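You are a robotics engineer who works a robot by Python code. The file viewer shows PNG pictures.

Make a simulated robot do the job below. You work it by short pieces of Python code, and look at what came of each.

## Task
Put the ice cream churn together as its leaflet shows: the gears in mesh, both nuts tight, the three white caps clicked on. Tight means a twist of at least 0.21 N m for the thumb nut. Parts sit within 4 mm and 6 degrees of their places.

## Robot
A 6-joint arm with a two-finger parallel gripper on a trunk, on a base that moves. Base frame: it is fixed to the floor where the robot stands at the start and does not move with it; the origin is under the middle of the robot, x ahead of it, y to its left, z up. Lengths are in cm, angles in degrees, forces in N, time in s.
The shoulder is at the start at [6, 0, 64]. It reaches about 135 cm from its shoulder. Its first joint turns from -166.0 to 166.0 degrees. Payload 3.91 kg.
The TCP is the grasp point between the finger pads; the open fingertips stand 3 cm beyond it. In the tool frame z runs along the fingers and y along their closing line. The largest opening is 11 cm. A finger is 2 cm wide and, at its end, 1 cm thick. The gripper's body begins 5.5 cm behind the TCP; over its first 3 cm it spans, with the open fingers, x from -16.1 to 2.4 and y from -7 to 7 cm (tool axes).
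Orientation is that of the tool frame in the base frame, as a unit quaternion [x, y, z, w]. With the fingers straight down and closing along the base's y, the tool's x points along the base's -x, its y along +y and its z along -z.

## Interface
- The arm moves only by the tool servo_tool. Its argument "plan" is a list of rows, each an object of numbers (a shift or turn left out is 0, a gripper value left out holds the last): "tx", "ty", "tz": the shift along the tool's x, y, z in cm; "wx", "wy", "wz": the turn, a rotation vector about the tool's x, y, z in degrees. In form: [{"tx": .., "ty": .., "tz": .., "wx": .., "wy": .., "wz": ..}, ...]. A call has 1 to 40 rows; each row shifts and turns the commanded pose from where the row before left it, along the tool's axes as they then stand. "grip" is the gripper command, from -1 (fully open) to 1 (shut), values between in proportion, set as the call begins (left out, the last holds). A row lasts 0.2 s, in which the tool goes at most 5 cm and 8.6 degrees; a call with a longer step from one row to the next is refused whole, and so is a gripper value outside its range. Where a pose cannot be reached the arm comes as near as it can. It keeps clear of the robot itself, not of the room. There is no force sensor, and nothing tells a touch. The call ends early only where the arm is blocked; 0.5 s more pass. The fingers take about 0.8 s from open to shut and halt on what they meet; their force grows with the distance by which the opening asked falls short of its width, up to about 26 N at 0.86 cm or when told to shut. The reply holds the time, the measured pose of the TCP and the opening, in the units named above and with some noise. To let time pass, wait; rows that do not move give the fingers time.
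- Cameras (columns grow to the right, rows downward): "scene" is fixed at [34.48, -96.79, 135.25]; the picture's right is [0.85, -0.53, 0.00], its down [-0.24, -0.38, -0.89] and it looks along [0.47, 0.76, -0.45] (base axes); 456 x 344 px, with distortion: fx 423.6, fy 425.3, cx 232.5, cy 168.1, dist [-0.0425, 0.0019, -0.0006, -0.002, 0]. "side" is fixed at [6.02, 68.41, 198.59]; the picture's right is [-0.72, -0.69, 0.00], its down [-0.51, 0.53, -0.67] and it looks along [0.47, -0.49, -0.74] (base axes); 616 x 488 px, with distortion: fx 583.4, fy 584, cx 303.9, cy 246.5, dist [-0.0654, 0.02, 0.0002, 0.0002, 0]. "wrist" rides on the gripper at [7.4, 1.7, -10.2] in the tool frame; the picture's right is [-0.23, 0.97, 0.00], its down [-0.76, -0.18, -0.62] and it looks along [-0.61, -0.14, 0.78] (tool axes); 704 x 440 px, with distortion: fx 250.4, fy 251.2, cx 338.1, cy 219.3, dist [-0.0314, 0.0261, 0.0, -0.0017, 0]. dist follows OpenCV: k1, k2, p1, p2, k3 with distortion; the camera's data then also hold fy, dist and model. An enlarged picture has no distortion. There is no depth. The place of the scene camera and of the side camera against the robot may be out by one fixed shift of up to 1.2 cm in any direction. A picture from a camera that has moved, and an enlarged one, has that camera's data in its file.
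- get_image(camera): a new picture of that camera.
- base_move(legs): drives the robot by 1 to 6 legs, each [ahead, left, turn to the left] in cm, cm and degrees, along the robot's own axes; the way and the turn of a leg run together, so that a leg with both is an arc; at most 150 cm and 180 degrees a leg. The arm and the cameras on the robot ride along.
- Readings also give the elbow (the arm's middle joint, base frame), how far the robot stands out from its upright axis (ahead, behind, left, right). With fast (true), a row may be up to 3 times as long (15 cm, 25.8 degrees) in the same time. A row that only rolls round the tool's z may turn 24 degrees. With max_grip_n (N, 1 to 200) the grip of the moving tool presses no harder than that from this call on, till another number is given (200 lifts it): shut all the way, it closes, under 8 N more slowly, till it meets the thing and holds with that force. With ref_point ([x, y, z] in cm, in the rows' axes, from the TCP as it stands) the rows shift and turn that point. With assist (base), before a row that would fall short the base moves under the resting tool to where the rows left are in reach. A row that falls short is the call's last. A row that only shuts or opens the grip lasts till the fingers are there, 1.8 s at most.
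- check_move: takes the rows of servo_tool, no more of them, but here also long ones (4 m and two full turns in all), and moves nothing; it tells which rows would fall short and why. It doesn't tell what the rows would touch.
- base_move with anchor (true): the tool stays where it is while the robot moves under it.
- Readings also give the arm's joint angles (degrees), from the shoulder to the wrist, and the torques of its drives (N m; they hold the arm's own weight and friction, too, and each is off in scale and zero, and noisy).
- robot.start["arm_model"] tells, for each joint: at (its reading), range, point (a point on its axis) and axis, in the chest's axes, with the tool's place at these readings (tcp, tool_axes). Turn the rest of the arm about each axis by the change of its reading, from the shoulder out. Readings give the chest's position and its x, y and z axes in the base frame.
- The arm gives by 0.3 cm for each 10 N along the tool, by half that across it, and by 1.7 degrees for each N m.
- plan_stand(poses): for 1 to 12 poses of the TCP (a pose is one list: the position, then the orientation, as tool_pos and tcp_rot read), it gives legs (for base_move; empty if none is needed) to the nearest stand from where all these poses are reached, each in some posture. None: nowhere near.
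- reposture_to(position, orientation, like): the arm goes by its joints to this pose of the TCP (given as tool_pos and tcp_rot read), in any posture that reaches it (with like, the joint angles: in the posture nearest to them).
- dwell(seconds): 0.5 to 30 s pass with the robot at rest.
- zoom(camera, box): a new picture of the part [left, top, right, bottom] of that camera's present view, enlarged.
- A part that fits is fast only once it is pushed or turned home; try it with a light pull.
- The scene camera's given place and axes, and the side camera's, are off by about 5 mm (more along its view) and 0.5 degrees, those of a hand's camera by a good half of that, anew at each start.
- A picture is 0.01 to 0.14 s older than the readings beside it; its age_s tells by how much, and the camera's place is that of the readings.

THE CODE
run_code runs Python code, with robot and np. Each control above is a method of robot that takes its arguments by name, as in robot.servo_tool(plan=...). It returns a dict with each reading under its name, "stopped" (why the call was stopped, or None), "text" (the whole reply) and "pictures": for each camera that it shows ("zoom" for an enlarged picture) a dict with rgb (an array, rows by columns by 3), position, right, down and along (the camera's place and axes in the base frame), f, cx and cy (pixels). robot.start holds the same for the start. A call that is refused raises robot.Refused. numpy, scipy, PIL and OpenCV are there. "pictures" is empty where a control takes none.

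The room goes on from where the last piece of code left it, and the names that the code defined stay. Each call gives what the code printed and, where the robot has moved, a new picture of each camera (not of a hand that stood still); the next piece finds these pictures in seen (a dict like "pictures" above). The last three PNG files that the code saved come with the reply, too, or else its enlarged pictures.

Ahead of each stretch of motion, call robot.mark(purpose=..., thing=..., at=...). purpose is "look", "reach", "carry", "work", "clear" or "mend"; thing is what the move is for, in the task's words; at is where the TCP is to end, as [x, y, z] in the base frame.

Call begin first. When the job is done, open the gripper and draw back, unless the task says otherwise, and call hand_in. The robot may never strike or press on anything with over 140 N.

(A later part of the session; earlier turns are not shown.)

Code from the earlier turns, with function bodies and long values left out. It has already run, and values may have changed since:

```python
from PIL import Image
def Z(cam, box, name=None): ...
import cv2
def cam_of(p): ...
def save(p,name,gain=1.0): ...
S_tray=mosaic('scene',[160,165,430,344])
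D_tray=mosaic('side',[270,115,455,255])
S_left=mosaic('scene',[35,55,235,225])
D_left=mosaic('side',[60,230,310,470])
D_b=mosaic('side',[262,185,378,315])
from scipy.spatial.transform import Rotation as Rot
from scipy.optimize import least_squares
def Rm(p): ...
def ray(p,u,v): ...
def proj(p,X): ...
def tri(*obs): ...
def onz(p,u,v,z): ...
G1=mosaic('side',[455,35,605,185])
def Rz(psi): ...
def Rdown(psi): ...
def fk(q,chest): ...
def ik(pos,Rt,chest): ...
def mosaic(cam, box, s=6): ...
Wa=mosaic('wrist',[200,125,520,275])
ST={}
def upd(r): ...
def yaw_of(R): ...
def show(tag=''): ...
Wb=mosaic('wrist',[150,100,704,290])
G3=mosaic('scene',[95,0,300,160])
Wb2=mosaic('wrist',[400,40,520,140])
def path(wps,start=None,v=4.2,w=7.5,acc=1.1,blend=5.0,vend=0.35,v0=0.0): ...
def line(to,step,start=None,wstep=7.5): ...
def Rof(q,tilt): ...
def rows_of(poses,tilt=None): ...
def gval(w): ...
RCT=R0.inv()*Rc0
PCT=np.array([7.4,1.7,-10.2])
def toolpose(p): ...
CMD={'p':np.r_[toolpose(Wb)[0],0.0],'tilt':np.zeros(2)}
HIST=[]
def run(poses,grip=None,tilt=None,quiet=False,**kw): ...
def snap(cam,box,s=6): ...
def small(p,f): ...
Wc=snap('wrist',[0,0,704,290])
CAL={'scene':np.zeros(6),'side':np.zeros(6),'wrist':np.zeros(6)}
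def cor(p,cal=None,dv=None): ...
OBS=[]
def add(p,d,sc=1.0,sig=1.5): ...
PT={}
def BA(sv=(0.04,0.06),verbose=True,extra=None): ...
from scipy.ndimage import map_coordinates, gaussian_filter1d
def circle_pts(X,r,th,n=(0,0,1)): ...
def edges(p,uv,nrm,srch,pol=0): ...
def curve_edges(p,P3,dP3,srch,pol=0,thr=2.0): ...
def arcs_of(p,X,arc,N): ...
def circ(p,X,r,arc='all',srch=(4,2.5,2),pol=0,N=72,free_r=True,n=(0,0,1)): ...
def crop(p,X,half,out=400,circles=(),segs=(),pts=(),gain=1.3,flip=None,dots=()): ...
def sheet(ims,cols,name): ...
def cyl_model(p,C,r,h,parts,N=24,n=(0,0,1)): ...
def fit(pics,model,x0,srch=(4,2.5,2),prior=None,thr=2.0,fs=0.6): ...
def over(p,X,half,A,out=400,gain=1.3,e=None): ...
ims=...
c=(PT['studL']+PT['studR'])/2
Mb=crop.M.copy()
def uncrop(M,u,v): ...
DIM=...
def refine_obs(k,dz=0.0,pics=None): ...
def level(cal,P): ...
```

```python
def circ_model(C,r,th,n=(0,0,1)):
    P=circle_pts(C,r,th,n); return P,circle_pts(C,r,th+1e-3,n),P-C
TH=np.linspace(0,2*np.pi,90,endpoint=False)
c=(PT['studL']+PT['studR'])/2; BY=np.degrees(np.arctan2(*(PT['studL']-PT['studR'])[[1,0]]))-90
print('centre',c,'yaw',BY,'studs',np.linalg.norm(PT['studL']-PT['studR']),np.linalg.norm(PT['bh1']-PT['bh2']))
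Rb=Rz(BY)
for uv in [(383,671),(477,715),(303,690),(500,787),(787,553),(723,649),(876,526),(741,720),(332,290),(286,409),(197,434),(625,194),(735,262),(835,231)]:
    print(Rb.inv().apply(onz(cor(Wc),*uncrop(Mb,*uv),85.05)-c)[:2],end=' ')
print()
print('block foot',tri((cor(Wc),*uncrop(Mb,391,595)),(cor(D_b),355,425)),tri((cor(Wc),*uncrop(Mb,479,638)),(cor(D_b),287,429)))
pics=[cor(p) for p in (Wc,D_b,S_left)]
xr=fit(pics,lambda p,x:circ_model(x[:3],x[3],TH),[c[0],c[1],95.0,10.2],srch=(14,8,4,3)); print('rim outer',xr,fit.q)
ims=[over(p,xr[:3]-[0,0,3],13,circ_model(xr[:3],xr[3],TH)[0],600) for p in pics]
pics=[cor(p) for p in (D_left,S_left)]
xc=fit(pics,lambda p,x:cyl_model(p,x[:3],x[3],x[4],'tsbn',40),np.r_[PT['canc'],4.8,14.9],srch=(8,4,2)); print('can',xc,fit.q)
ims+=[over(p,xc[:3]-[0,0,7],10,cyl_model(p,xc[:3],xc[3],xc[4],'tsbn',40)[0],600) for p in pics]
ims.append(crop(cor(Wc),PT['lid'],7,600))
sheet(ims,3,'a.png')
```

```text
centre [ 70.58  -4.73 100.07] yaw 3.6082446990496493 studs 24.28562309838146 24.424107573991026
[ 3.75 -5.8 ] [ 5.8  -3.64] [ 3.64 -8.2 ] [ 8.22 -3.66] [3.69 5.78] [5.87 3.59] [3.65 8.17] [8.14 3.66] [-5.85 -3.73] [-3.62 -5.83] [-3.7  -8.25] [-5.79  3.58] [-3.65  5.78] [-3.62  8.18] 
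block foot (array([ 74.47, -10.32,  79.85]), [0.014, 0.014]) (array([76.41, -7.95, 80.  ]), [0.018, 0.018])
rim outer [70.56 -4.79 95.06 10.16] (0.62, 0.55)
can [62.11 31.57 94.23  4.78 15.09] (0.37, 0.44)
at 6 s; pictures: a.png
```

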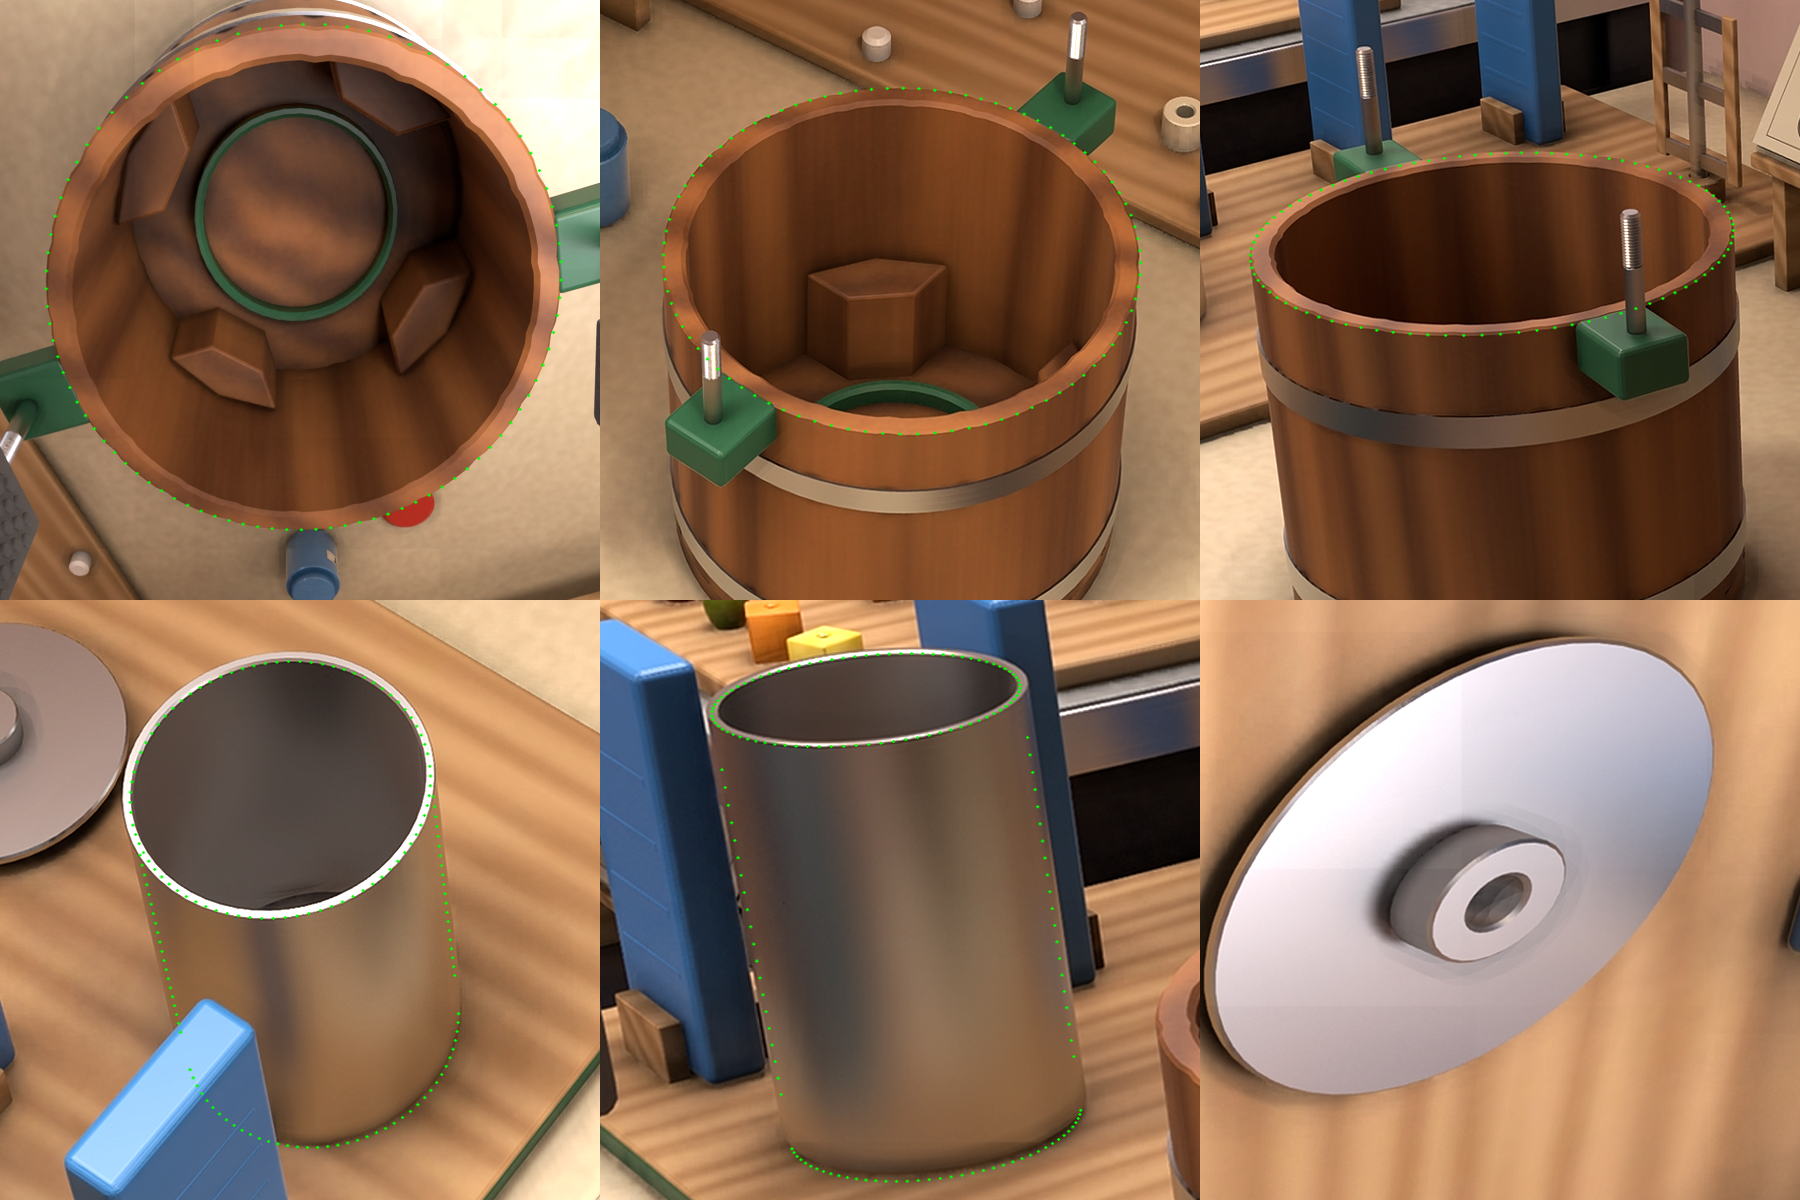

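```python
pics=[cor(p) for p in (D_left,S_left)]
xc=fit(pics,lambda p,x:cyl_model(p,x[:3],x[3],x[4],'tsb',40),np.r_[PT['canc']+[0,0,.1],5.0,15.0],srch=(3,2,2)); print('can',xc,fit.q)
ims=[over(p,xc[:3]-[0,0,7],10,cyl_model(p,xc[:3],xc[3],xc[4],'tsbn',40)[0],600) for p in pics]
W_=cor(Wc)
print('ring outer',circ(W_,[c[0],c[1],80.8],5.45,srch=(5,3,2))['r'],[ (lambda d:(d['C'],round(d['r'],2),d['inl']))(circ(W_,[c[0],c[1],z],r_,srch=(3,2,2))) for z,r_ in [(80.8,5.5),(80.8,5.2),(80,5.1)]])
pics=[cor(p) for p in (Wc,D_b)]
xg=fit(pics,lambda p,x:circ_model(x[:3],x[3],TH if p['cam']=='wrist' else np.radians(np.linspace(-80,-20,30))),[c[0],c[1],80.8,5.5],srch=(6,3,2)); print('ring',xg,fit.q)
ims.append(over(pics[0],xg[:3],7,circ_model(xg[:3],xg[3],TH)[0],600))
ims.append(over(pics[1],xg[:3],7,circ_model(xg[:3],xg[3],TH)[0],600))
for k,ps in [('studL',(Wc,D_b,S_left)),('studR',(Wb,D_b,S_left))]:
    pics=[cor(p) for p in ps]
    m=lambda p,x:cyl_model(p,x[:3],x[3],4.6,'ts',30)
    x=fit(pics,m,np.r_[PT[k],.4],srch=(3,2,2)); print(k,x.round(3),fit.q)
    ims.append(np.vstack([np.hstack([over(p,x[:3]-[0,0,2.5],3.3,m(p,x)[0],300) for p in pics[:2]]),np.hstack([over(pics[2],x[:3]-[0,0,2.5],3.3,m(pics[2],x)[0],300),np.zeros((300,300,3),np.uint8)])]))
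sheet(ims,3,'a.png')
def box_model(p,C,yaw,a,b,h,N=14,which='all'):
    """silhouette edges of an upright box: top centre C, half sizes a (along yaw), b"""
    R=Rz(yaw).as_matrix(); cs=np.array([[a,b],[-a,b],[-a,-b],[a,-b]]); V=np.c_[cs,np.zeros(4)]@R.T+C
    nf=np.array([[0,1,0],[-1,0,0],[0,-1,0],[1,0,0]])@R.T; vis=[(np.array(p['position'])-V[i])@nf[i]>0 for i in range(4)]
    A=[];B=[];O=[]; t=np.linspace(.12,.88,N)[:,None]
    for i in range(4):
        j=(i+1)%4
        if not vis[i]:
            P=V[i]+(V[j]-V[i])*t; A.append(P); B.append(P+(V[j]-V[i])*1e-3); O.append(np.tile(nf[i],(N,1)))
        if vis[i]!=vis[j]:
            P=V[j]+np.array([0,0,-h])*t; A.append(P); B.append(P-[0,0,1e-3]); O.append(np.tile(nf[i]+nf[j],(N,1)))
    return np.vstack(A),np.vstack(B),np.vstack(O)
PK={}; ims=[]
pics=[cor(p) for p in (D_left,S_left)]
for k in ['p1','p2','p3','p4']:
    m=lambda p,x:box_model(p,x[:3],x[3],x[4],x[5],12)
    x=fit(pics,m,np.r_[PT[k],9.1,1.05,3.45],srch=(5,3,2)); print(k,x,fit.q); PK[k]=x
    ims+=[over(p,x[:3]-[0,0,6],9,m(p,x)[0],450) for p in pics]
sheet(ims[::2]+ims[1::2],4,'b.png')
```

```text
can [62.18 31.57 94.37  4.98 14.96] (0.35, 0.57)
ring outer 5.498925559158684 [(array([70.52, -4.78, 80.8 ]), np.float64(5.5), 0.9444444444444444), (array([70.58, -4.69, 80.8 ]), np.float64(5.18), 0.4722222222222222), (array([70.61, -4.77, 80.  ]), np.float64(5.07), 0.4305555555555556)]
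ring [70.59 -4.79 80.54  5.53] (0.15, 0.9)
studL [ 69.75   7.3  100.12   0.39] (0.32, 0.62)
studR [ 71.35 -16.89 100.06   0.38] (0.41, 0.63)
Traceback (most recent call last):
  File "code19", line 32, in <module>
    x=fit(pics,m,np.r_[PT[k],9.1,1.05,3.45],srch=(5,3,2)); print(k,x,fit.q); PK[k]=x
  File "code16", line 26, in fit
    s=least_squares(f,x,loss='cauchy',f_scale=fs,x_scale=0.1); x=s.x
  File "code16", line 24, in f
    res=[((proj(p,model(p,y)[0])-e)*nr).sum(1)[ok] for p,(e,nr,ok) in zip(pics,E)]
           ~~~~~~~~~~~~~~~~~~~~~^~
ValueError: operands could not be broadcast together with shapes (42,2) (56,2)
at 6 s; pictures: a.png
```

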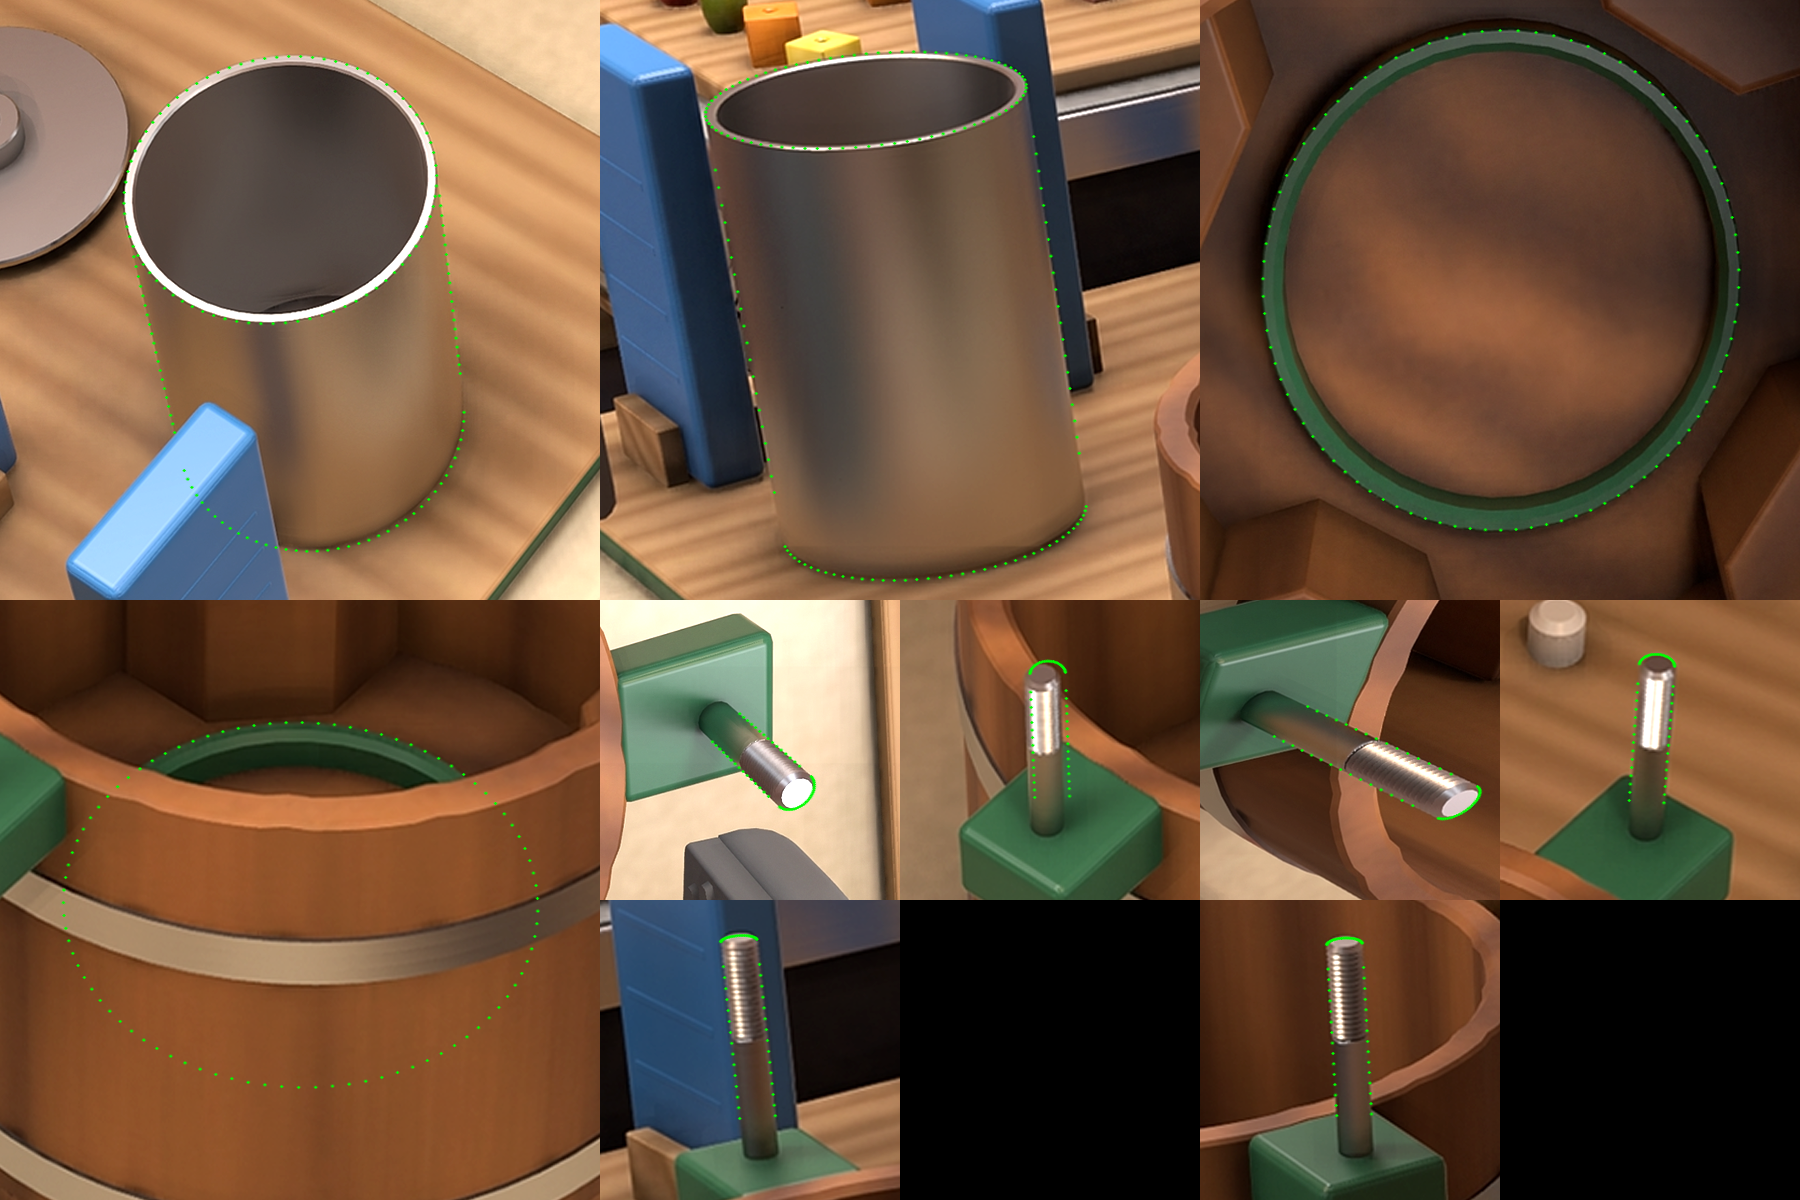

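```python
def box_model(p,C,yaw,a,b,h,N=14,ref=None):
    R=Rz(yaw).as_matrix(); cs=np.array([[a,b],[-a,b],[-a,-b],[a,-b]]); V=np.c_[cs,np.zeros(4)]@R.T+C
    nf=np.array([[0,1,0],[-1,0,0],[0,-1,0],[1,0,0]])@R.T
    C0,y0=(C,yaw) if ref is None else ref
    n0=np.array([[0,1,0],[-1,0,0],[0,-1,0],[1,0,0]])@Rz(y0).as_matrix().T
    vis=[(np.array(p['position'])-C0)@n0[i]>(3.45,1.05)[i%2] for i in range(4)]
    A=[];B=[];O=[]; t=np.linspace(.15,.85,N)[:,None]
    for i in range(4):
        j=(i+1)%4
        if not vis[i]:
            P=V[i]+(V[j]-V[i])*t; A.append(P); B.append(P+(V[j]-V[i])*1e-3); O.append(np.tile(nf[i],(N,1)))
        if vis[i]!=vis[j]:
            P=V[j]+np.array([0,0,-h])*t; A.append(P); B.append(P-[0,0,1e-3]); O.append(np.tile(nf[i]+nf[j],(N,1)))
    return np.vstack(A),np.vstack(B),np.vstack(O)
PK={}; ims=[]
pics=[cor(p) for p in (D_left,S_left)]
for k in ['p1','p2','p3','p4']:
    m=lambda p,x:box_model(p,x[:3],x[3],x[4],x[5],12,ref=(PT[k],9.1))
    x=fit(pics,m,np.r_[PT[k],9.1,1.05,3.45],srch=(5,3,2)); print(k,x,fit.q); PK[k]=x
    ims+=[over(p,x[:3]-[0,0,6],9,m(p,x)[0],450) for p in pics]
sheet(ims[::2]+ims[1::2],4,'b.png')
def run(poses,grip=None,tilt=None,quiet=False,cam=True,**kw):
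    """poses -> servo rows; grip is an opening in cm"""
    rows,t1=rows_of(poses,tilt)
    assert len(rows)<=40,len(rows)
    if grip is not None: kw['grip']=gval(grip)
    r=robot.servo_tool(plan=rows,**kw); upd(r)
    CMD['p']=np.array(poses[-1],float); CMD['tilt']=t1
    pc=e=None
    if cam:
        w=robot.get_image(camera='wrist')['pictures']['wrist']
        pc,Rc=toolpose(w); ST['cpos']=pc; ST['cR']=Rc
        e=(Rc*Rof(CMD['p'],t1).inv()).as_rotvec(degrees=True)
    HIST.append(dict(cmd=CMD['p'].copy(),tilt=t1.copy(),pos=ST['pos'].copy(),cpos=pc,e=e,w=ST['w'],tau=ST['tau'],t=ST['t'],R=ST['R']))
    if not quiet or r['stopped']:
        print('t %.1f'%ST['t'],'cmd',CMD['p'],'read-cmd',ST['pos']-CMD['p'][:3],'cam-cmd',None if pc is None else pc-CMD['p'][:3],'rot',e,'w',ST['w'],'tau',np.array(ST['tau'])[[0,1,3,4,5,6]],'STOPPED '+str(r['stopped']) if r['stopped'] else '')
    return r
r=run(path([(62.18,31.57,110,3.6,9),(62.18,31.57,100,3.6)]))
Wd=snap('wrist',[60,0,704,290]); save(small(Wd,.48),'a.png',1.2)
print(toolpose(Wd)[0]-CMD['p'][:3])
```

```text
p1 [56.61 41.3  94.29 10.33  0.92  3.35] (0.12, 0.75)
p2 [69.04 43.23 94.3   8.44  0.96  3.28] (0.08, 0.71)
p3 [81.29 45.22 94.3  10.08  0.94  3.31] (0.16, 0.71)
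p4 [93.61 47.18 94.31  9.68  0.97  3.3 ] (0.17, 0.85)
t 9.8 cmd [ 62.18  31.57 100.     3.6 ] read-cmd [-0.04  0.09  0.14] cam-cmd [0.   0.14 0.19] rot [-0.05 -0.04  0.18] w 11.0 tau [ -0.26 -23.52 -25.05  -0.08  -0.13   0.12] 
[0.   0.14 0.19]
at 10 s; pictures: scene, wrist, side, b.png, a.png
```

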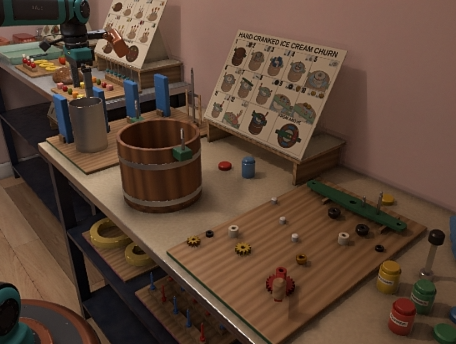

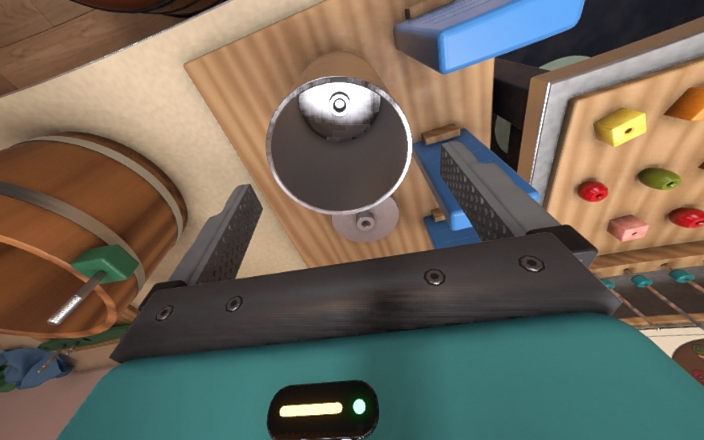

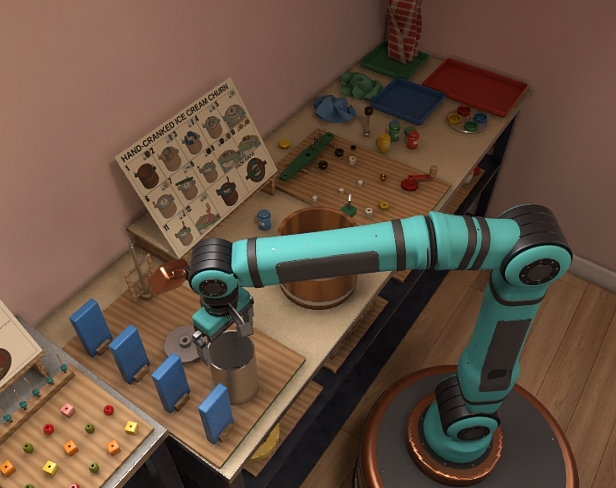

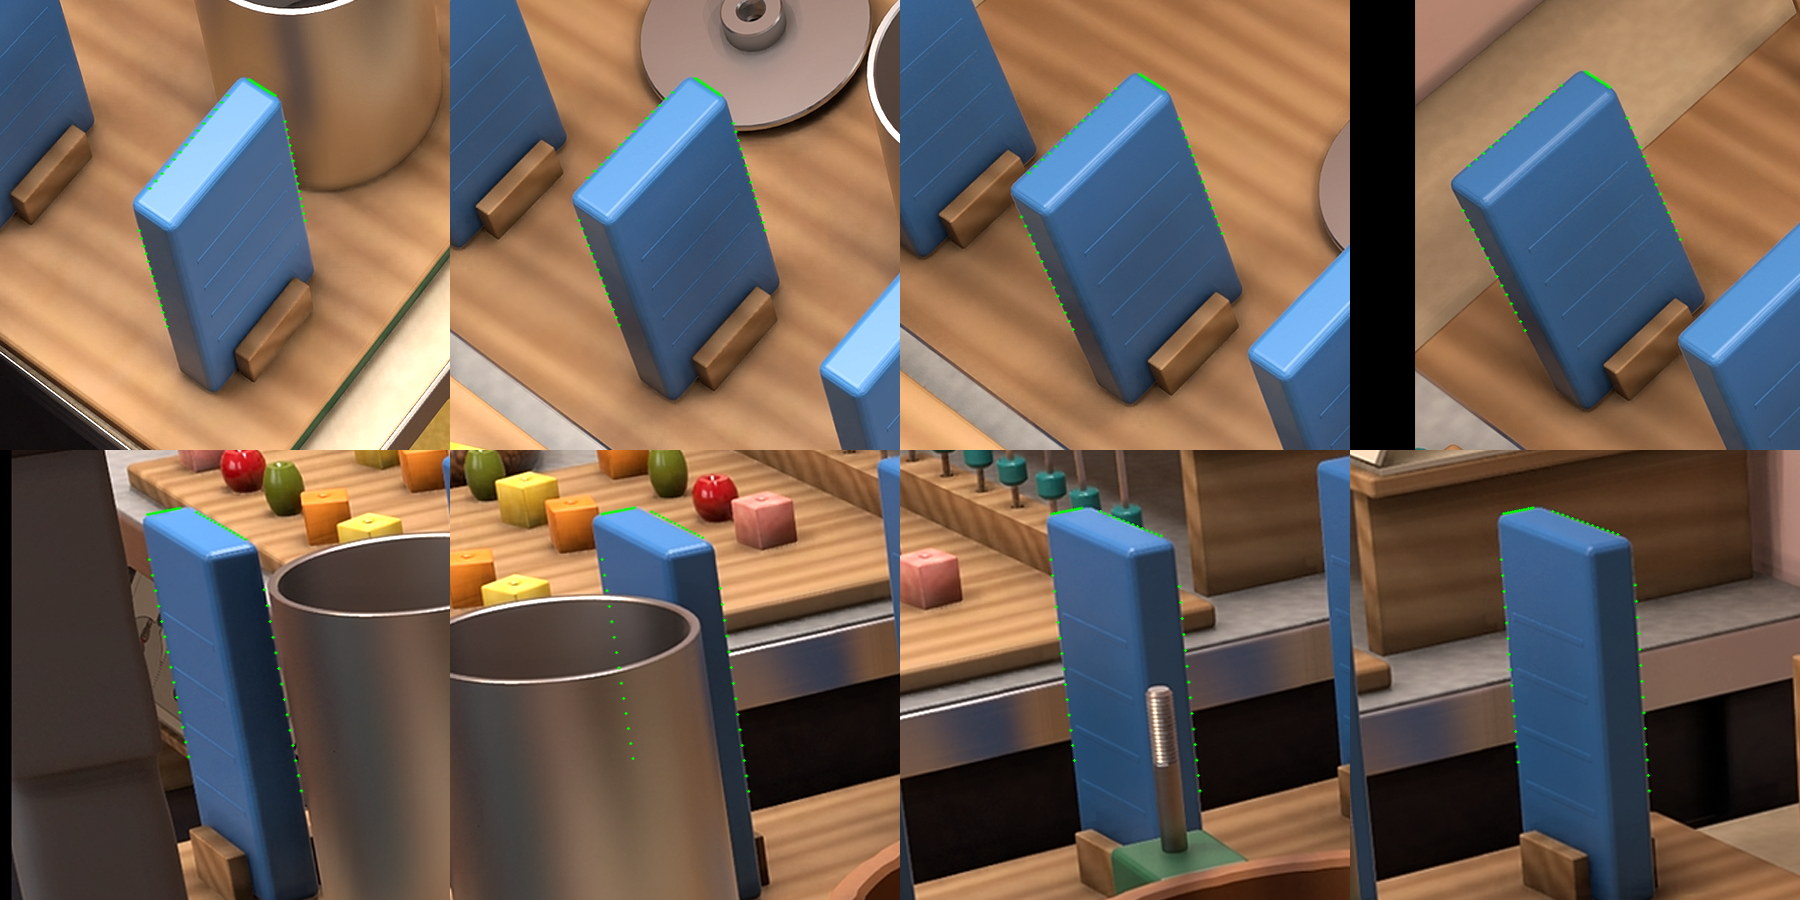

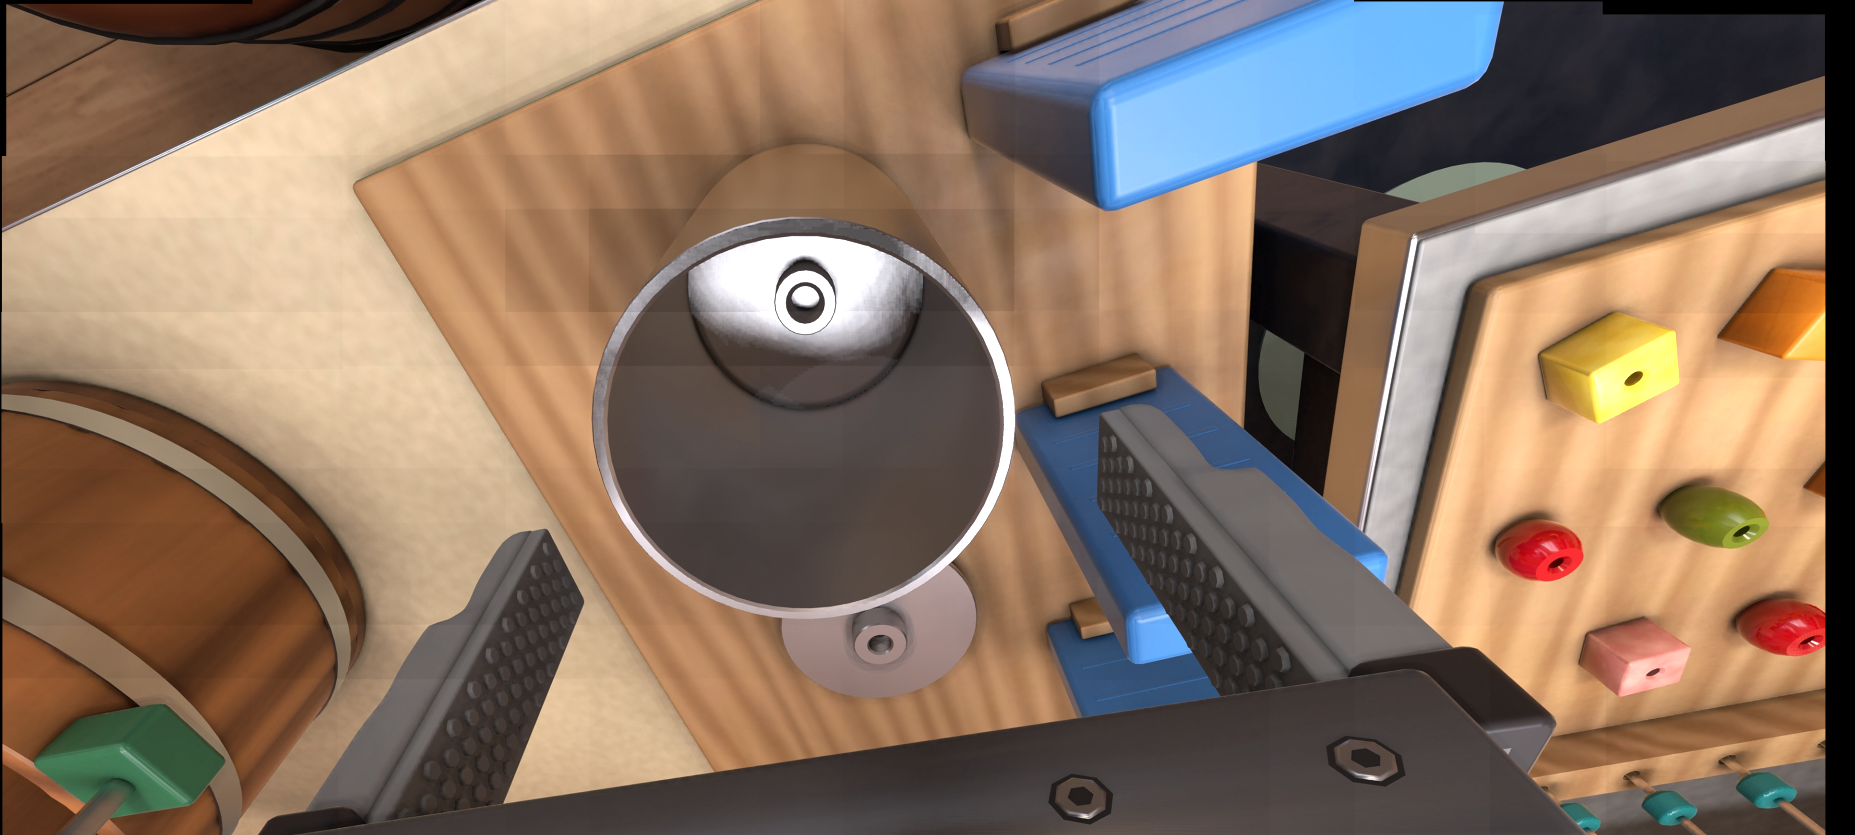

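```python
def toolcam(p):
    """corrected wrist picture expressed in the tool frame"""
    c=CAL['wrist']; R=RCT.as_matrix(); pos=PCT+R@c[:3]; R=R@Rot.from_rotvec(c[3:],degrees=True).as_matrix()
    q=dict(p); q.update(position=pos,right=R[:,0],down=R[:,1],along=R[:,2]); return q
def onplane(p,u,v,ax,val):
    o,d=ray(p,u,v); return o+d*(val-o[ax])/d[ax]
tq=toolcam(Wd); ims=[]
for sg in(-1,1):
    y=5.5*sg
    ims.append(crop(tq,[0,y,1],2.6,900,segs=[[[1,y,-4],[1,y,3],[-1,y,3],[-1,y,-4]],[[0,y,-4],[0,y,3]],[[1,y,3],[1,y+sg,3],[1,y+sg,1]],[[1,y,0],[-1,y,0]]],gain=1.6))
sheet(ims,2,'a.png')
# rectified pad faces
def rectify(p,O,U,V,nu,nv,k,gain=1.5):
    uu,vv=np.meshgrid(np.arange(int(nu*k))/k,np.arange(int(nv*k))/k)
    q=proj(p,np.array(O)+uu[...,None]*np.array(U)+vv[...,None]*np.array(V)).astype(np.float32)
    return np.clip(cv2.remap(p['rgb'],q[...,0],q[...,1],cv2.INTER_CUBIC)*float(gain),0,255).astype(np.uint8)
ims=[]
for sg in(-1,1):
    im=rectify(tq,[-1.6,5.5*sg,3.6],[0,0,-1],[1,0,0],8,3.2,150,2.0)
    for x in(-1,0,1): im[int((x+1.6)*150),::6]=(0,255,0)
    for z in(3,2,1,0,-1): im[::6,int((3.6-z)*150)]=(0,255,0)
    ims.append(im)
sheet(ims,1,'b.png')
d=circ(cor(Wd),[62.18,31.57,94.37],4.98,srch=(12,5,3)); print(d['C'],d['r'],d['inl'])
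```

```text
[62.09 31.63 94.37] 4.9670086077737645 0.8611111111111112
at 10 s; pictures: a.png, b.png
```

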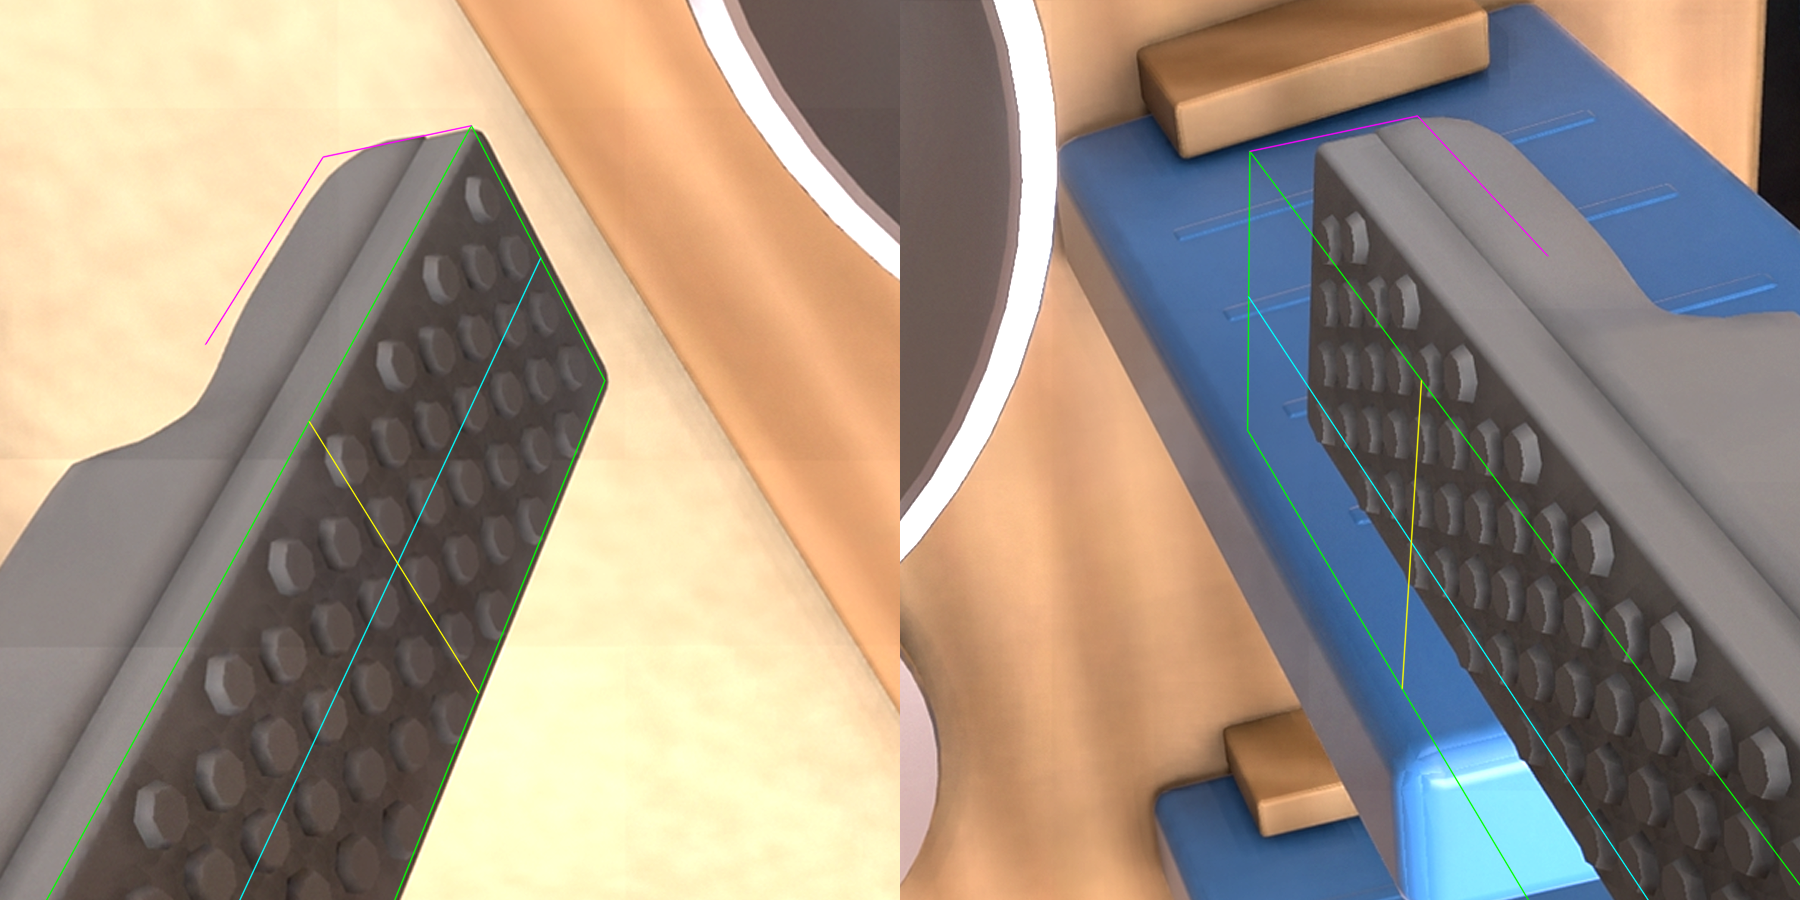

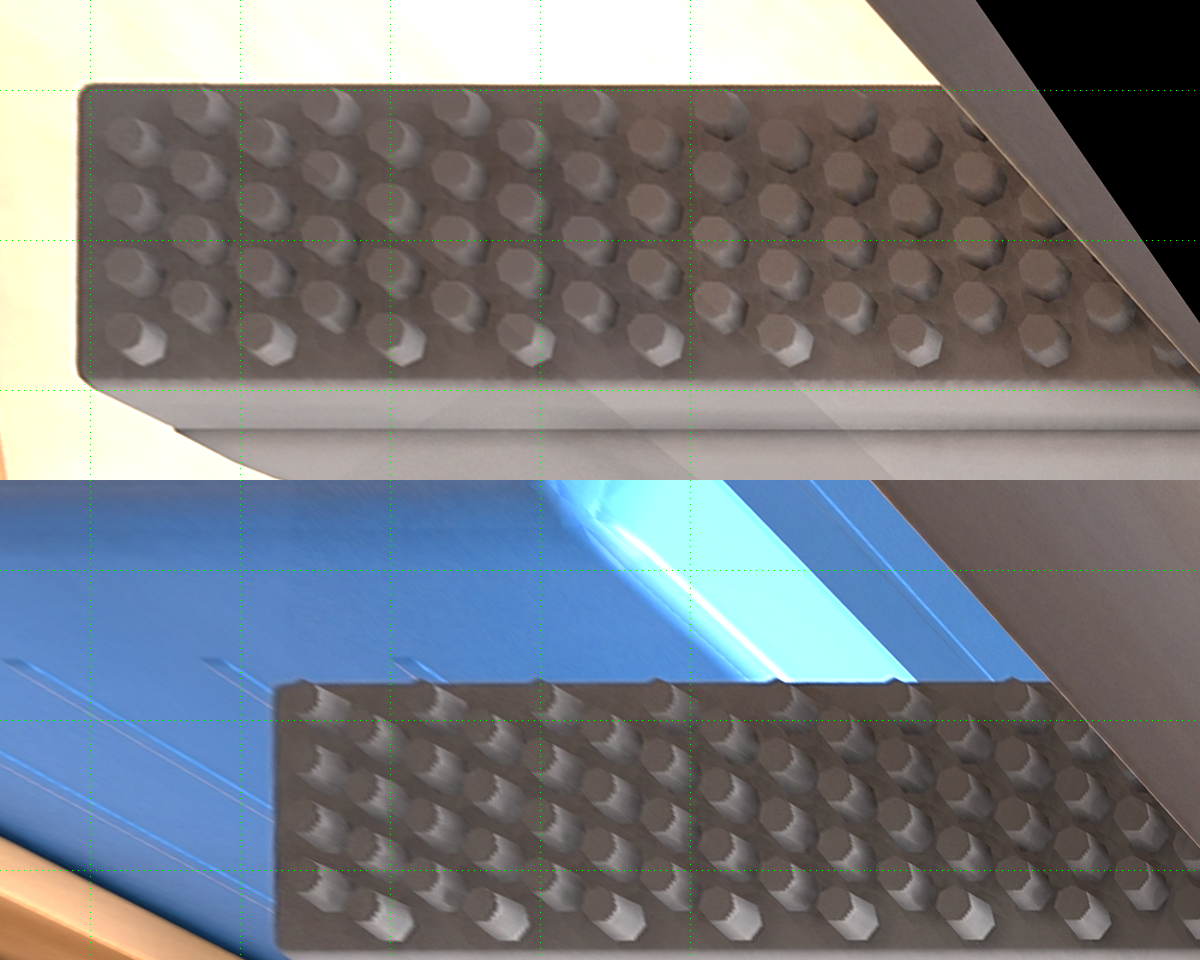

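```python
def finger_segs(pos,R,g=5.5,t=1.0):
    S=[]
    for sg in(-1,1):
        y0,y1=sg*g,sg*(g+t)
        for L in ([[1,y0,-3],[1,y0,3],[-1,y0,3],[-1,y0,-3]],[[1,y1,1],[1,y1,3],[-1,y1,3],[-1,y1,1]],[[1,y0,3],[1,y1,3]],[[-1,y0,3],[-1,y1,3]]):
            S.append(pos+R.apply(np.array(L,float)))
    return S
G5=snap('scene',[50,40,126,115]); G6=snap('side',[170,290,280,385])
ims=[]
for p,w in ((G3,Wb),(G5,Wd),(G1,Wa),(G6,Wd)):
    pos,R=toolpose(w)
    for sg in(-1,1):
        ims.append(crop(cor(p),pos+R.apply([0,6*sg,1.5]),2.6,470,segs=finger_segs(pos,R),gain=1.7))
sheet(ims,4,'a.png')
```

```text
at 10 s; pictures: a.png
```

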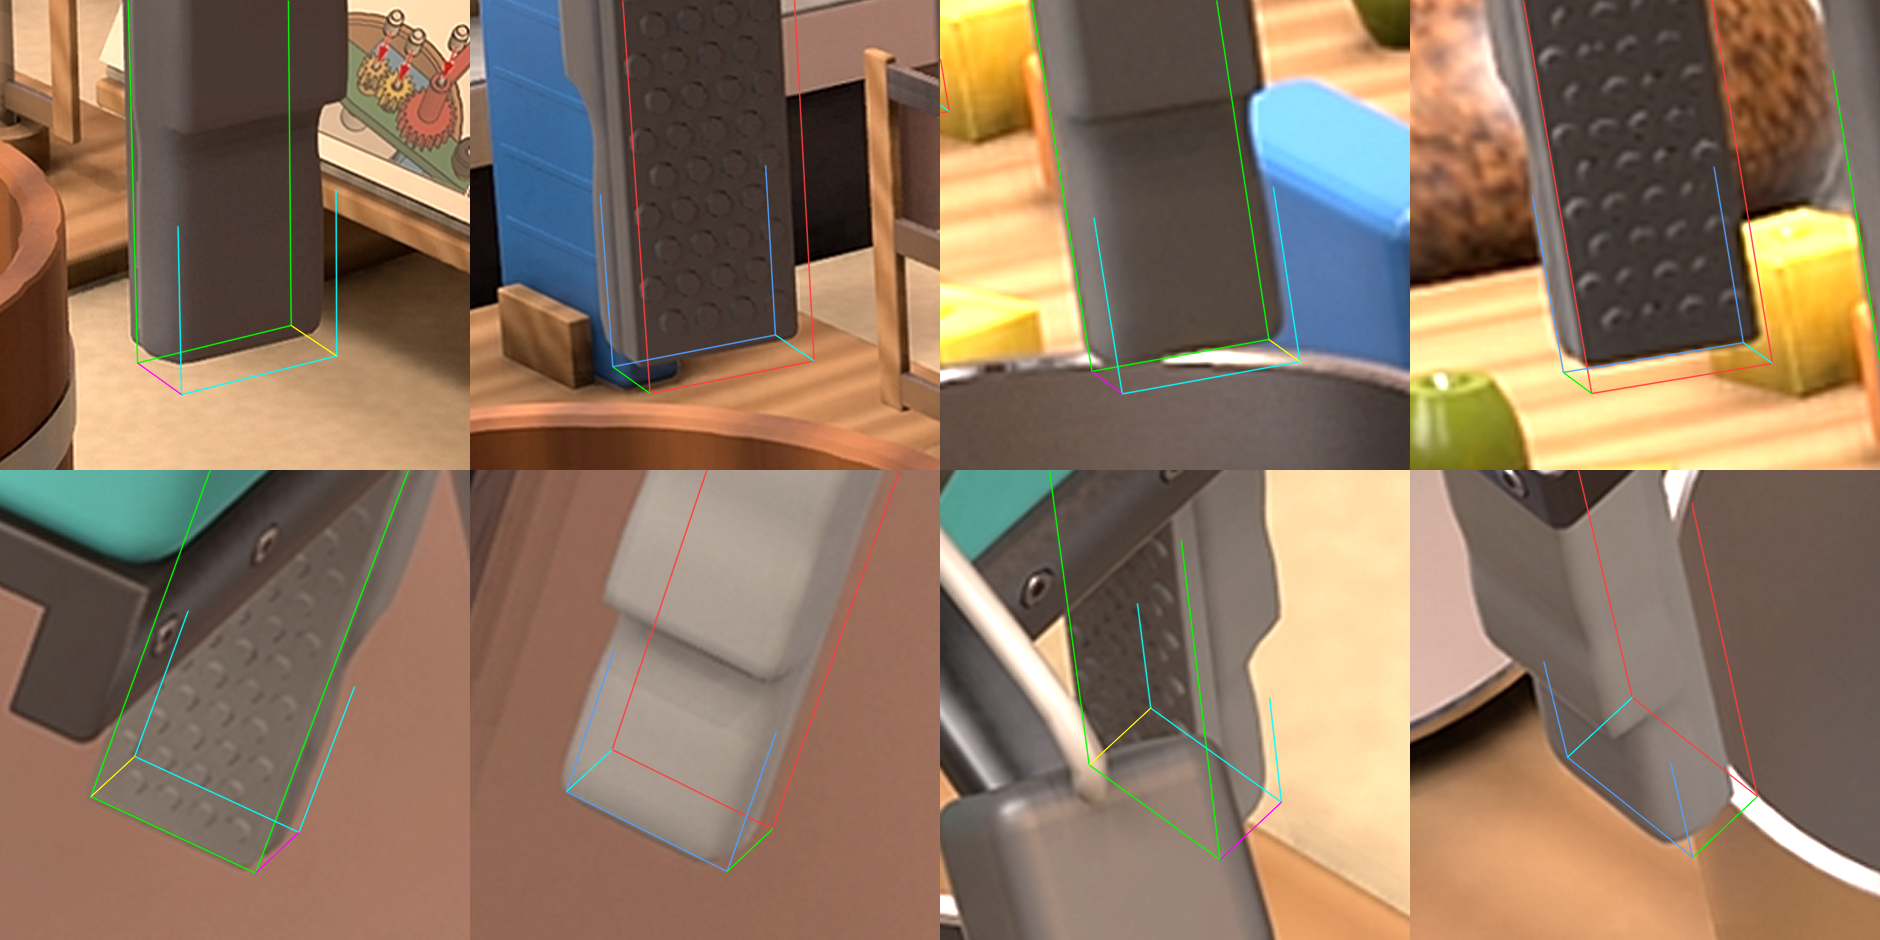

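```python
def pad_model(g,zmin=-2.0,N=10,sides=(-1,1),which='ft'):
    A=[];B=[];O=[]
    for sg in sides:
        y=sg*(g+0.02)
        if 'f' in which:
            P=np.c_[np.full(N,-.98),np.full(N,y),np.linspace(zmin,2.7,N)]; A.append(P); B.append(P+[0,0,1e-3]); O.append(np.tile([-1,0,0],(N,1)))
        if 't' in which:
            P=np.c_[np.linspace(-.75,.75,N),np.full(N,y),np.full(N,2.98)]; A.append(P); B.append(P+[1e-3,0,0]); O.append(np.tile([0,0,1],(N,1)))
    return np.vstack(A),np.vstack(B),np.vstack(O).astype(float)
def toolcam(p,c=None):
    c=CAL['wrist'] if c is None else c; R=RCT.as_matrix(); pos=PCT+R@c[:3]; R=R@Rot.from_rotvec(c[3:],degrees=True).as_matrix()
    q=dict(p); q.update(position=pos,right=R[:,0],down=R[:,1],along=R[:,2]); return q
A,B,O=pad_model(5.5,N=20)
c0=CAL['wrist'].copy(); pos0=np.array([7.4-.25,1.53,-9.85]); c0[:3]=RCT.inv().apply(pos0-PCT)
TE=[]
for w in (Wc,Wb,Wd):
    cc=c0.copy()
    for sr in(12,5,3):
        e,nr,ok=curve_edges(toolcam(w,cc),(A,B),O,sr,thr=3)
        f=lambda c:np.r_[((proj(toolcam(w,c),A)-e)*nr).sum(1)[ok],(c[3:]-CAL['wrist'][3:])/.3]
        s=least_squares(f,cc,loss='cauchy'); cc=s.x
    print(cc,toolcam(w,cc)['position'],ok.sum(),np.median(np.abs(s.fun)))
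    good=ok.copy(); good[ok]=np.abs(s.fun[:-3])<1.5
    TE.append((w,A[good],e[good],nr[good]))
tq=toolcam(Wd,cc)
sheet([over(tq,[0,5.5*sg,1],2.6,A,700,1.6) for sg in(-1,1)],2,'a.png')
```

```text
[-0.09 -0.02  0.66 -0.24 -0.32 -0.25] [ 7.04  1.52 -9.67] 53 0.16273808109930116
[-0.13 -0.05  0.67 -0.4  -0.12 -0.29] [ 7.06  1.49 -9.65] 56 0.10440509457953417
[-0.14 -0.05  0.63 -0.36 -0.18 -0.21] [ 7.08  1.49 -9.68] 56 0.14758864990310502
at 10 s; pictures: a.png
```

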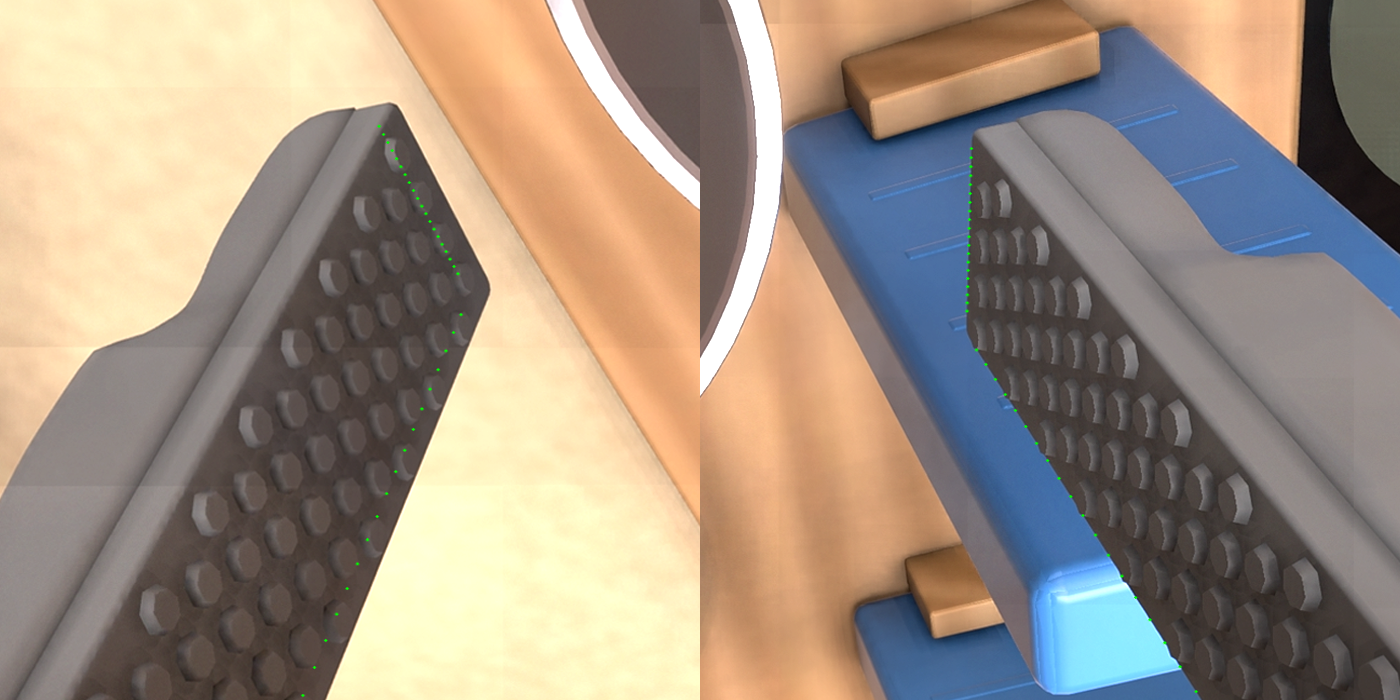

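```python
c0=CAL['wrist'].copy(); pos0=np.array([7.4-.23,1.40,-9.88]); c0[:3]=RCT.inv().apply(pos0-PCT)
TE=[]
for w in (Wc,Wb,Wd):
    cc=c0.copy()
    for sr in(8,5,3):
        e,nr,ok=curve_edges(toolcam(w,cc),(A,B),O,sr,thr=3)
        f=lambda c:np.r_[((proj(toolcam(w,c),A)-e)*nr).sum(1)[ok],(c[3:]-CAL['wrist'][3:])/.3]
        s=least_squares(f,cc,loss='cauchy'); cc=s.x
    print(cc,toolcam(w,cc)['position'],ok.sum(),np.median(np.abs(s.fun)))
    good=ok.copy(); good[ok]=np.abs(s.fun[:-3])<1.5
    TE.append((w,A[good],e[good],nr[good]))
tq=toolcam(Wd,cc)
sheet([over(tq,[0,5.5*sg,1],2.6,A,700,1.6) for sg in(-1,1)],2,'a.png')
```

```text
[-0.26  0.03  0.34 -0.34 -0.16 -0.33] [ 7.23  1.4  -9.95] 78 0.06803368378505616
[-0.26  0.02  0.34 -0.35 -0.15 -0.32] [ 7.23  1.4  -9.95] 79 0.05128570848145575
[-0.25  0.04  0.34 -0.28 -0.17 -0.34] [ 7.22  1.4  -9.95] 79 0.05120412216496631
at 10 s; pictures: a.png
```

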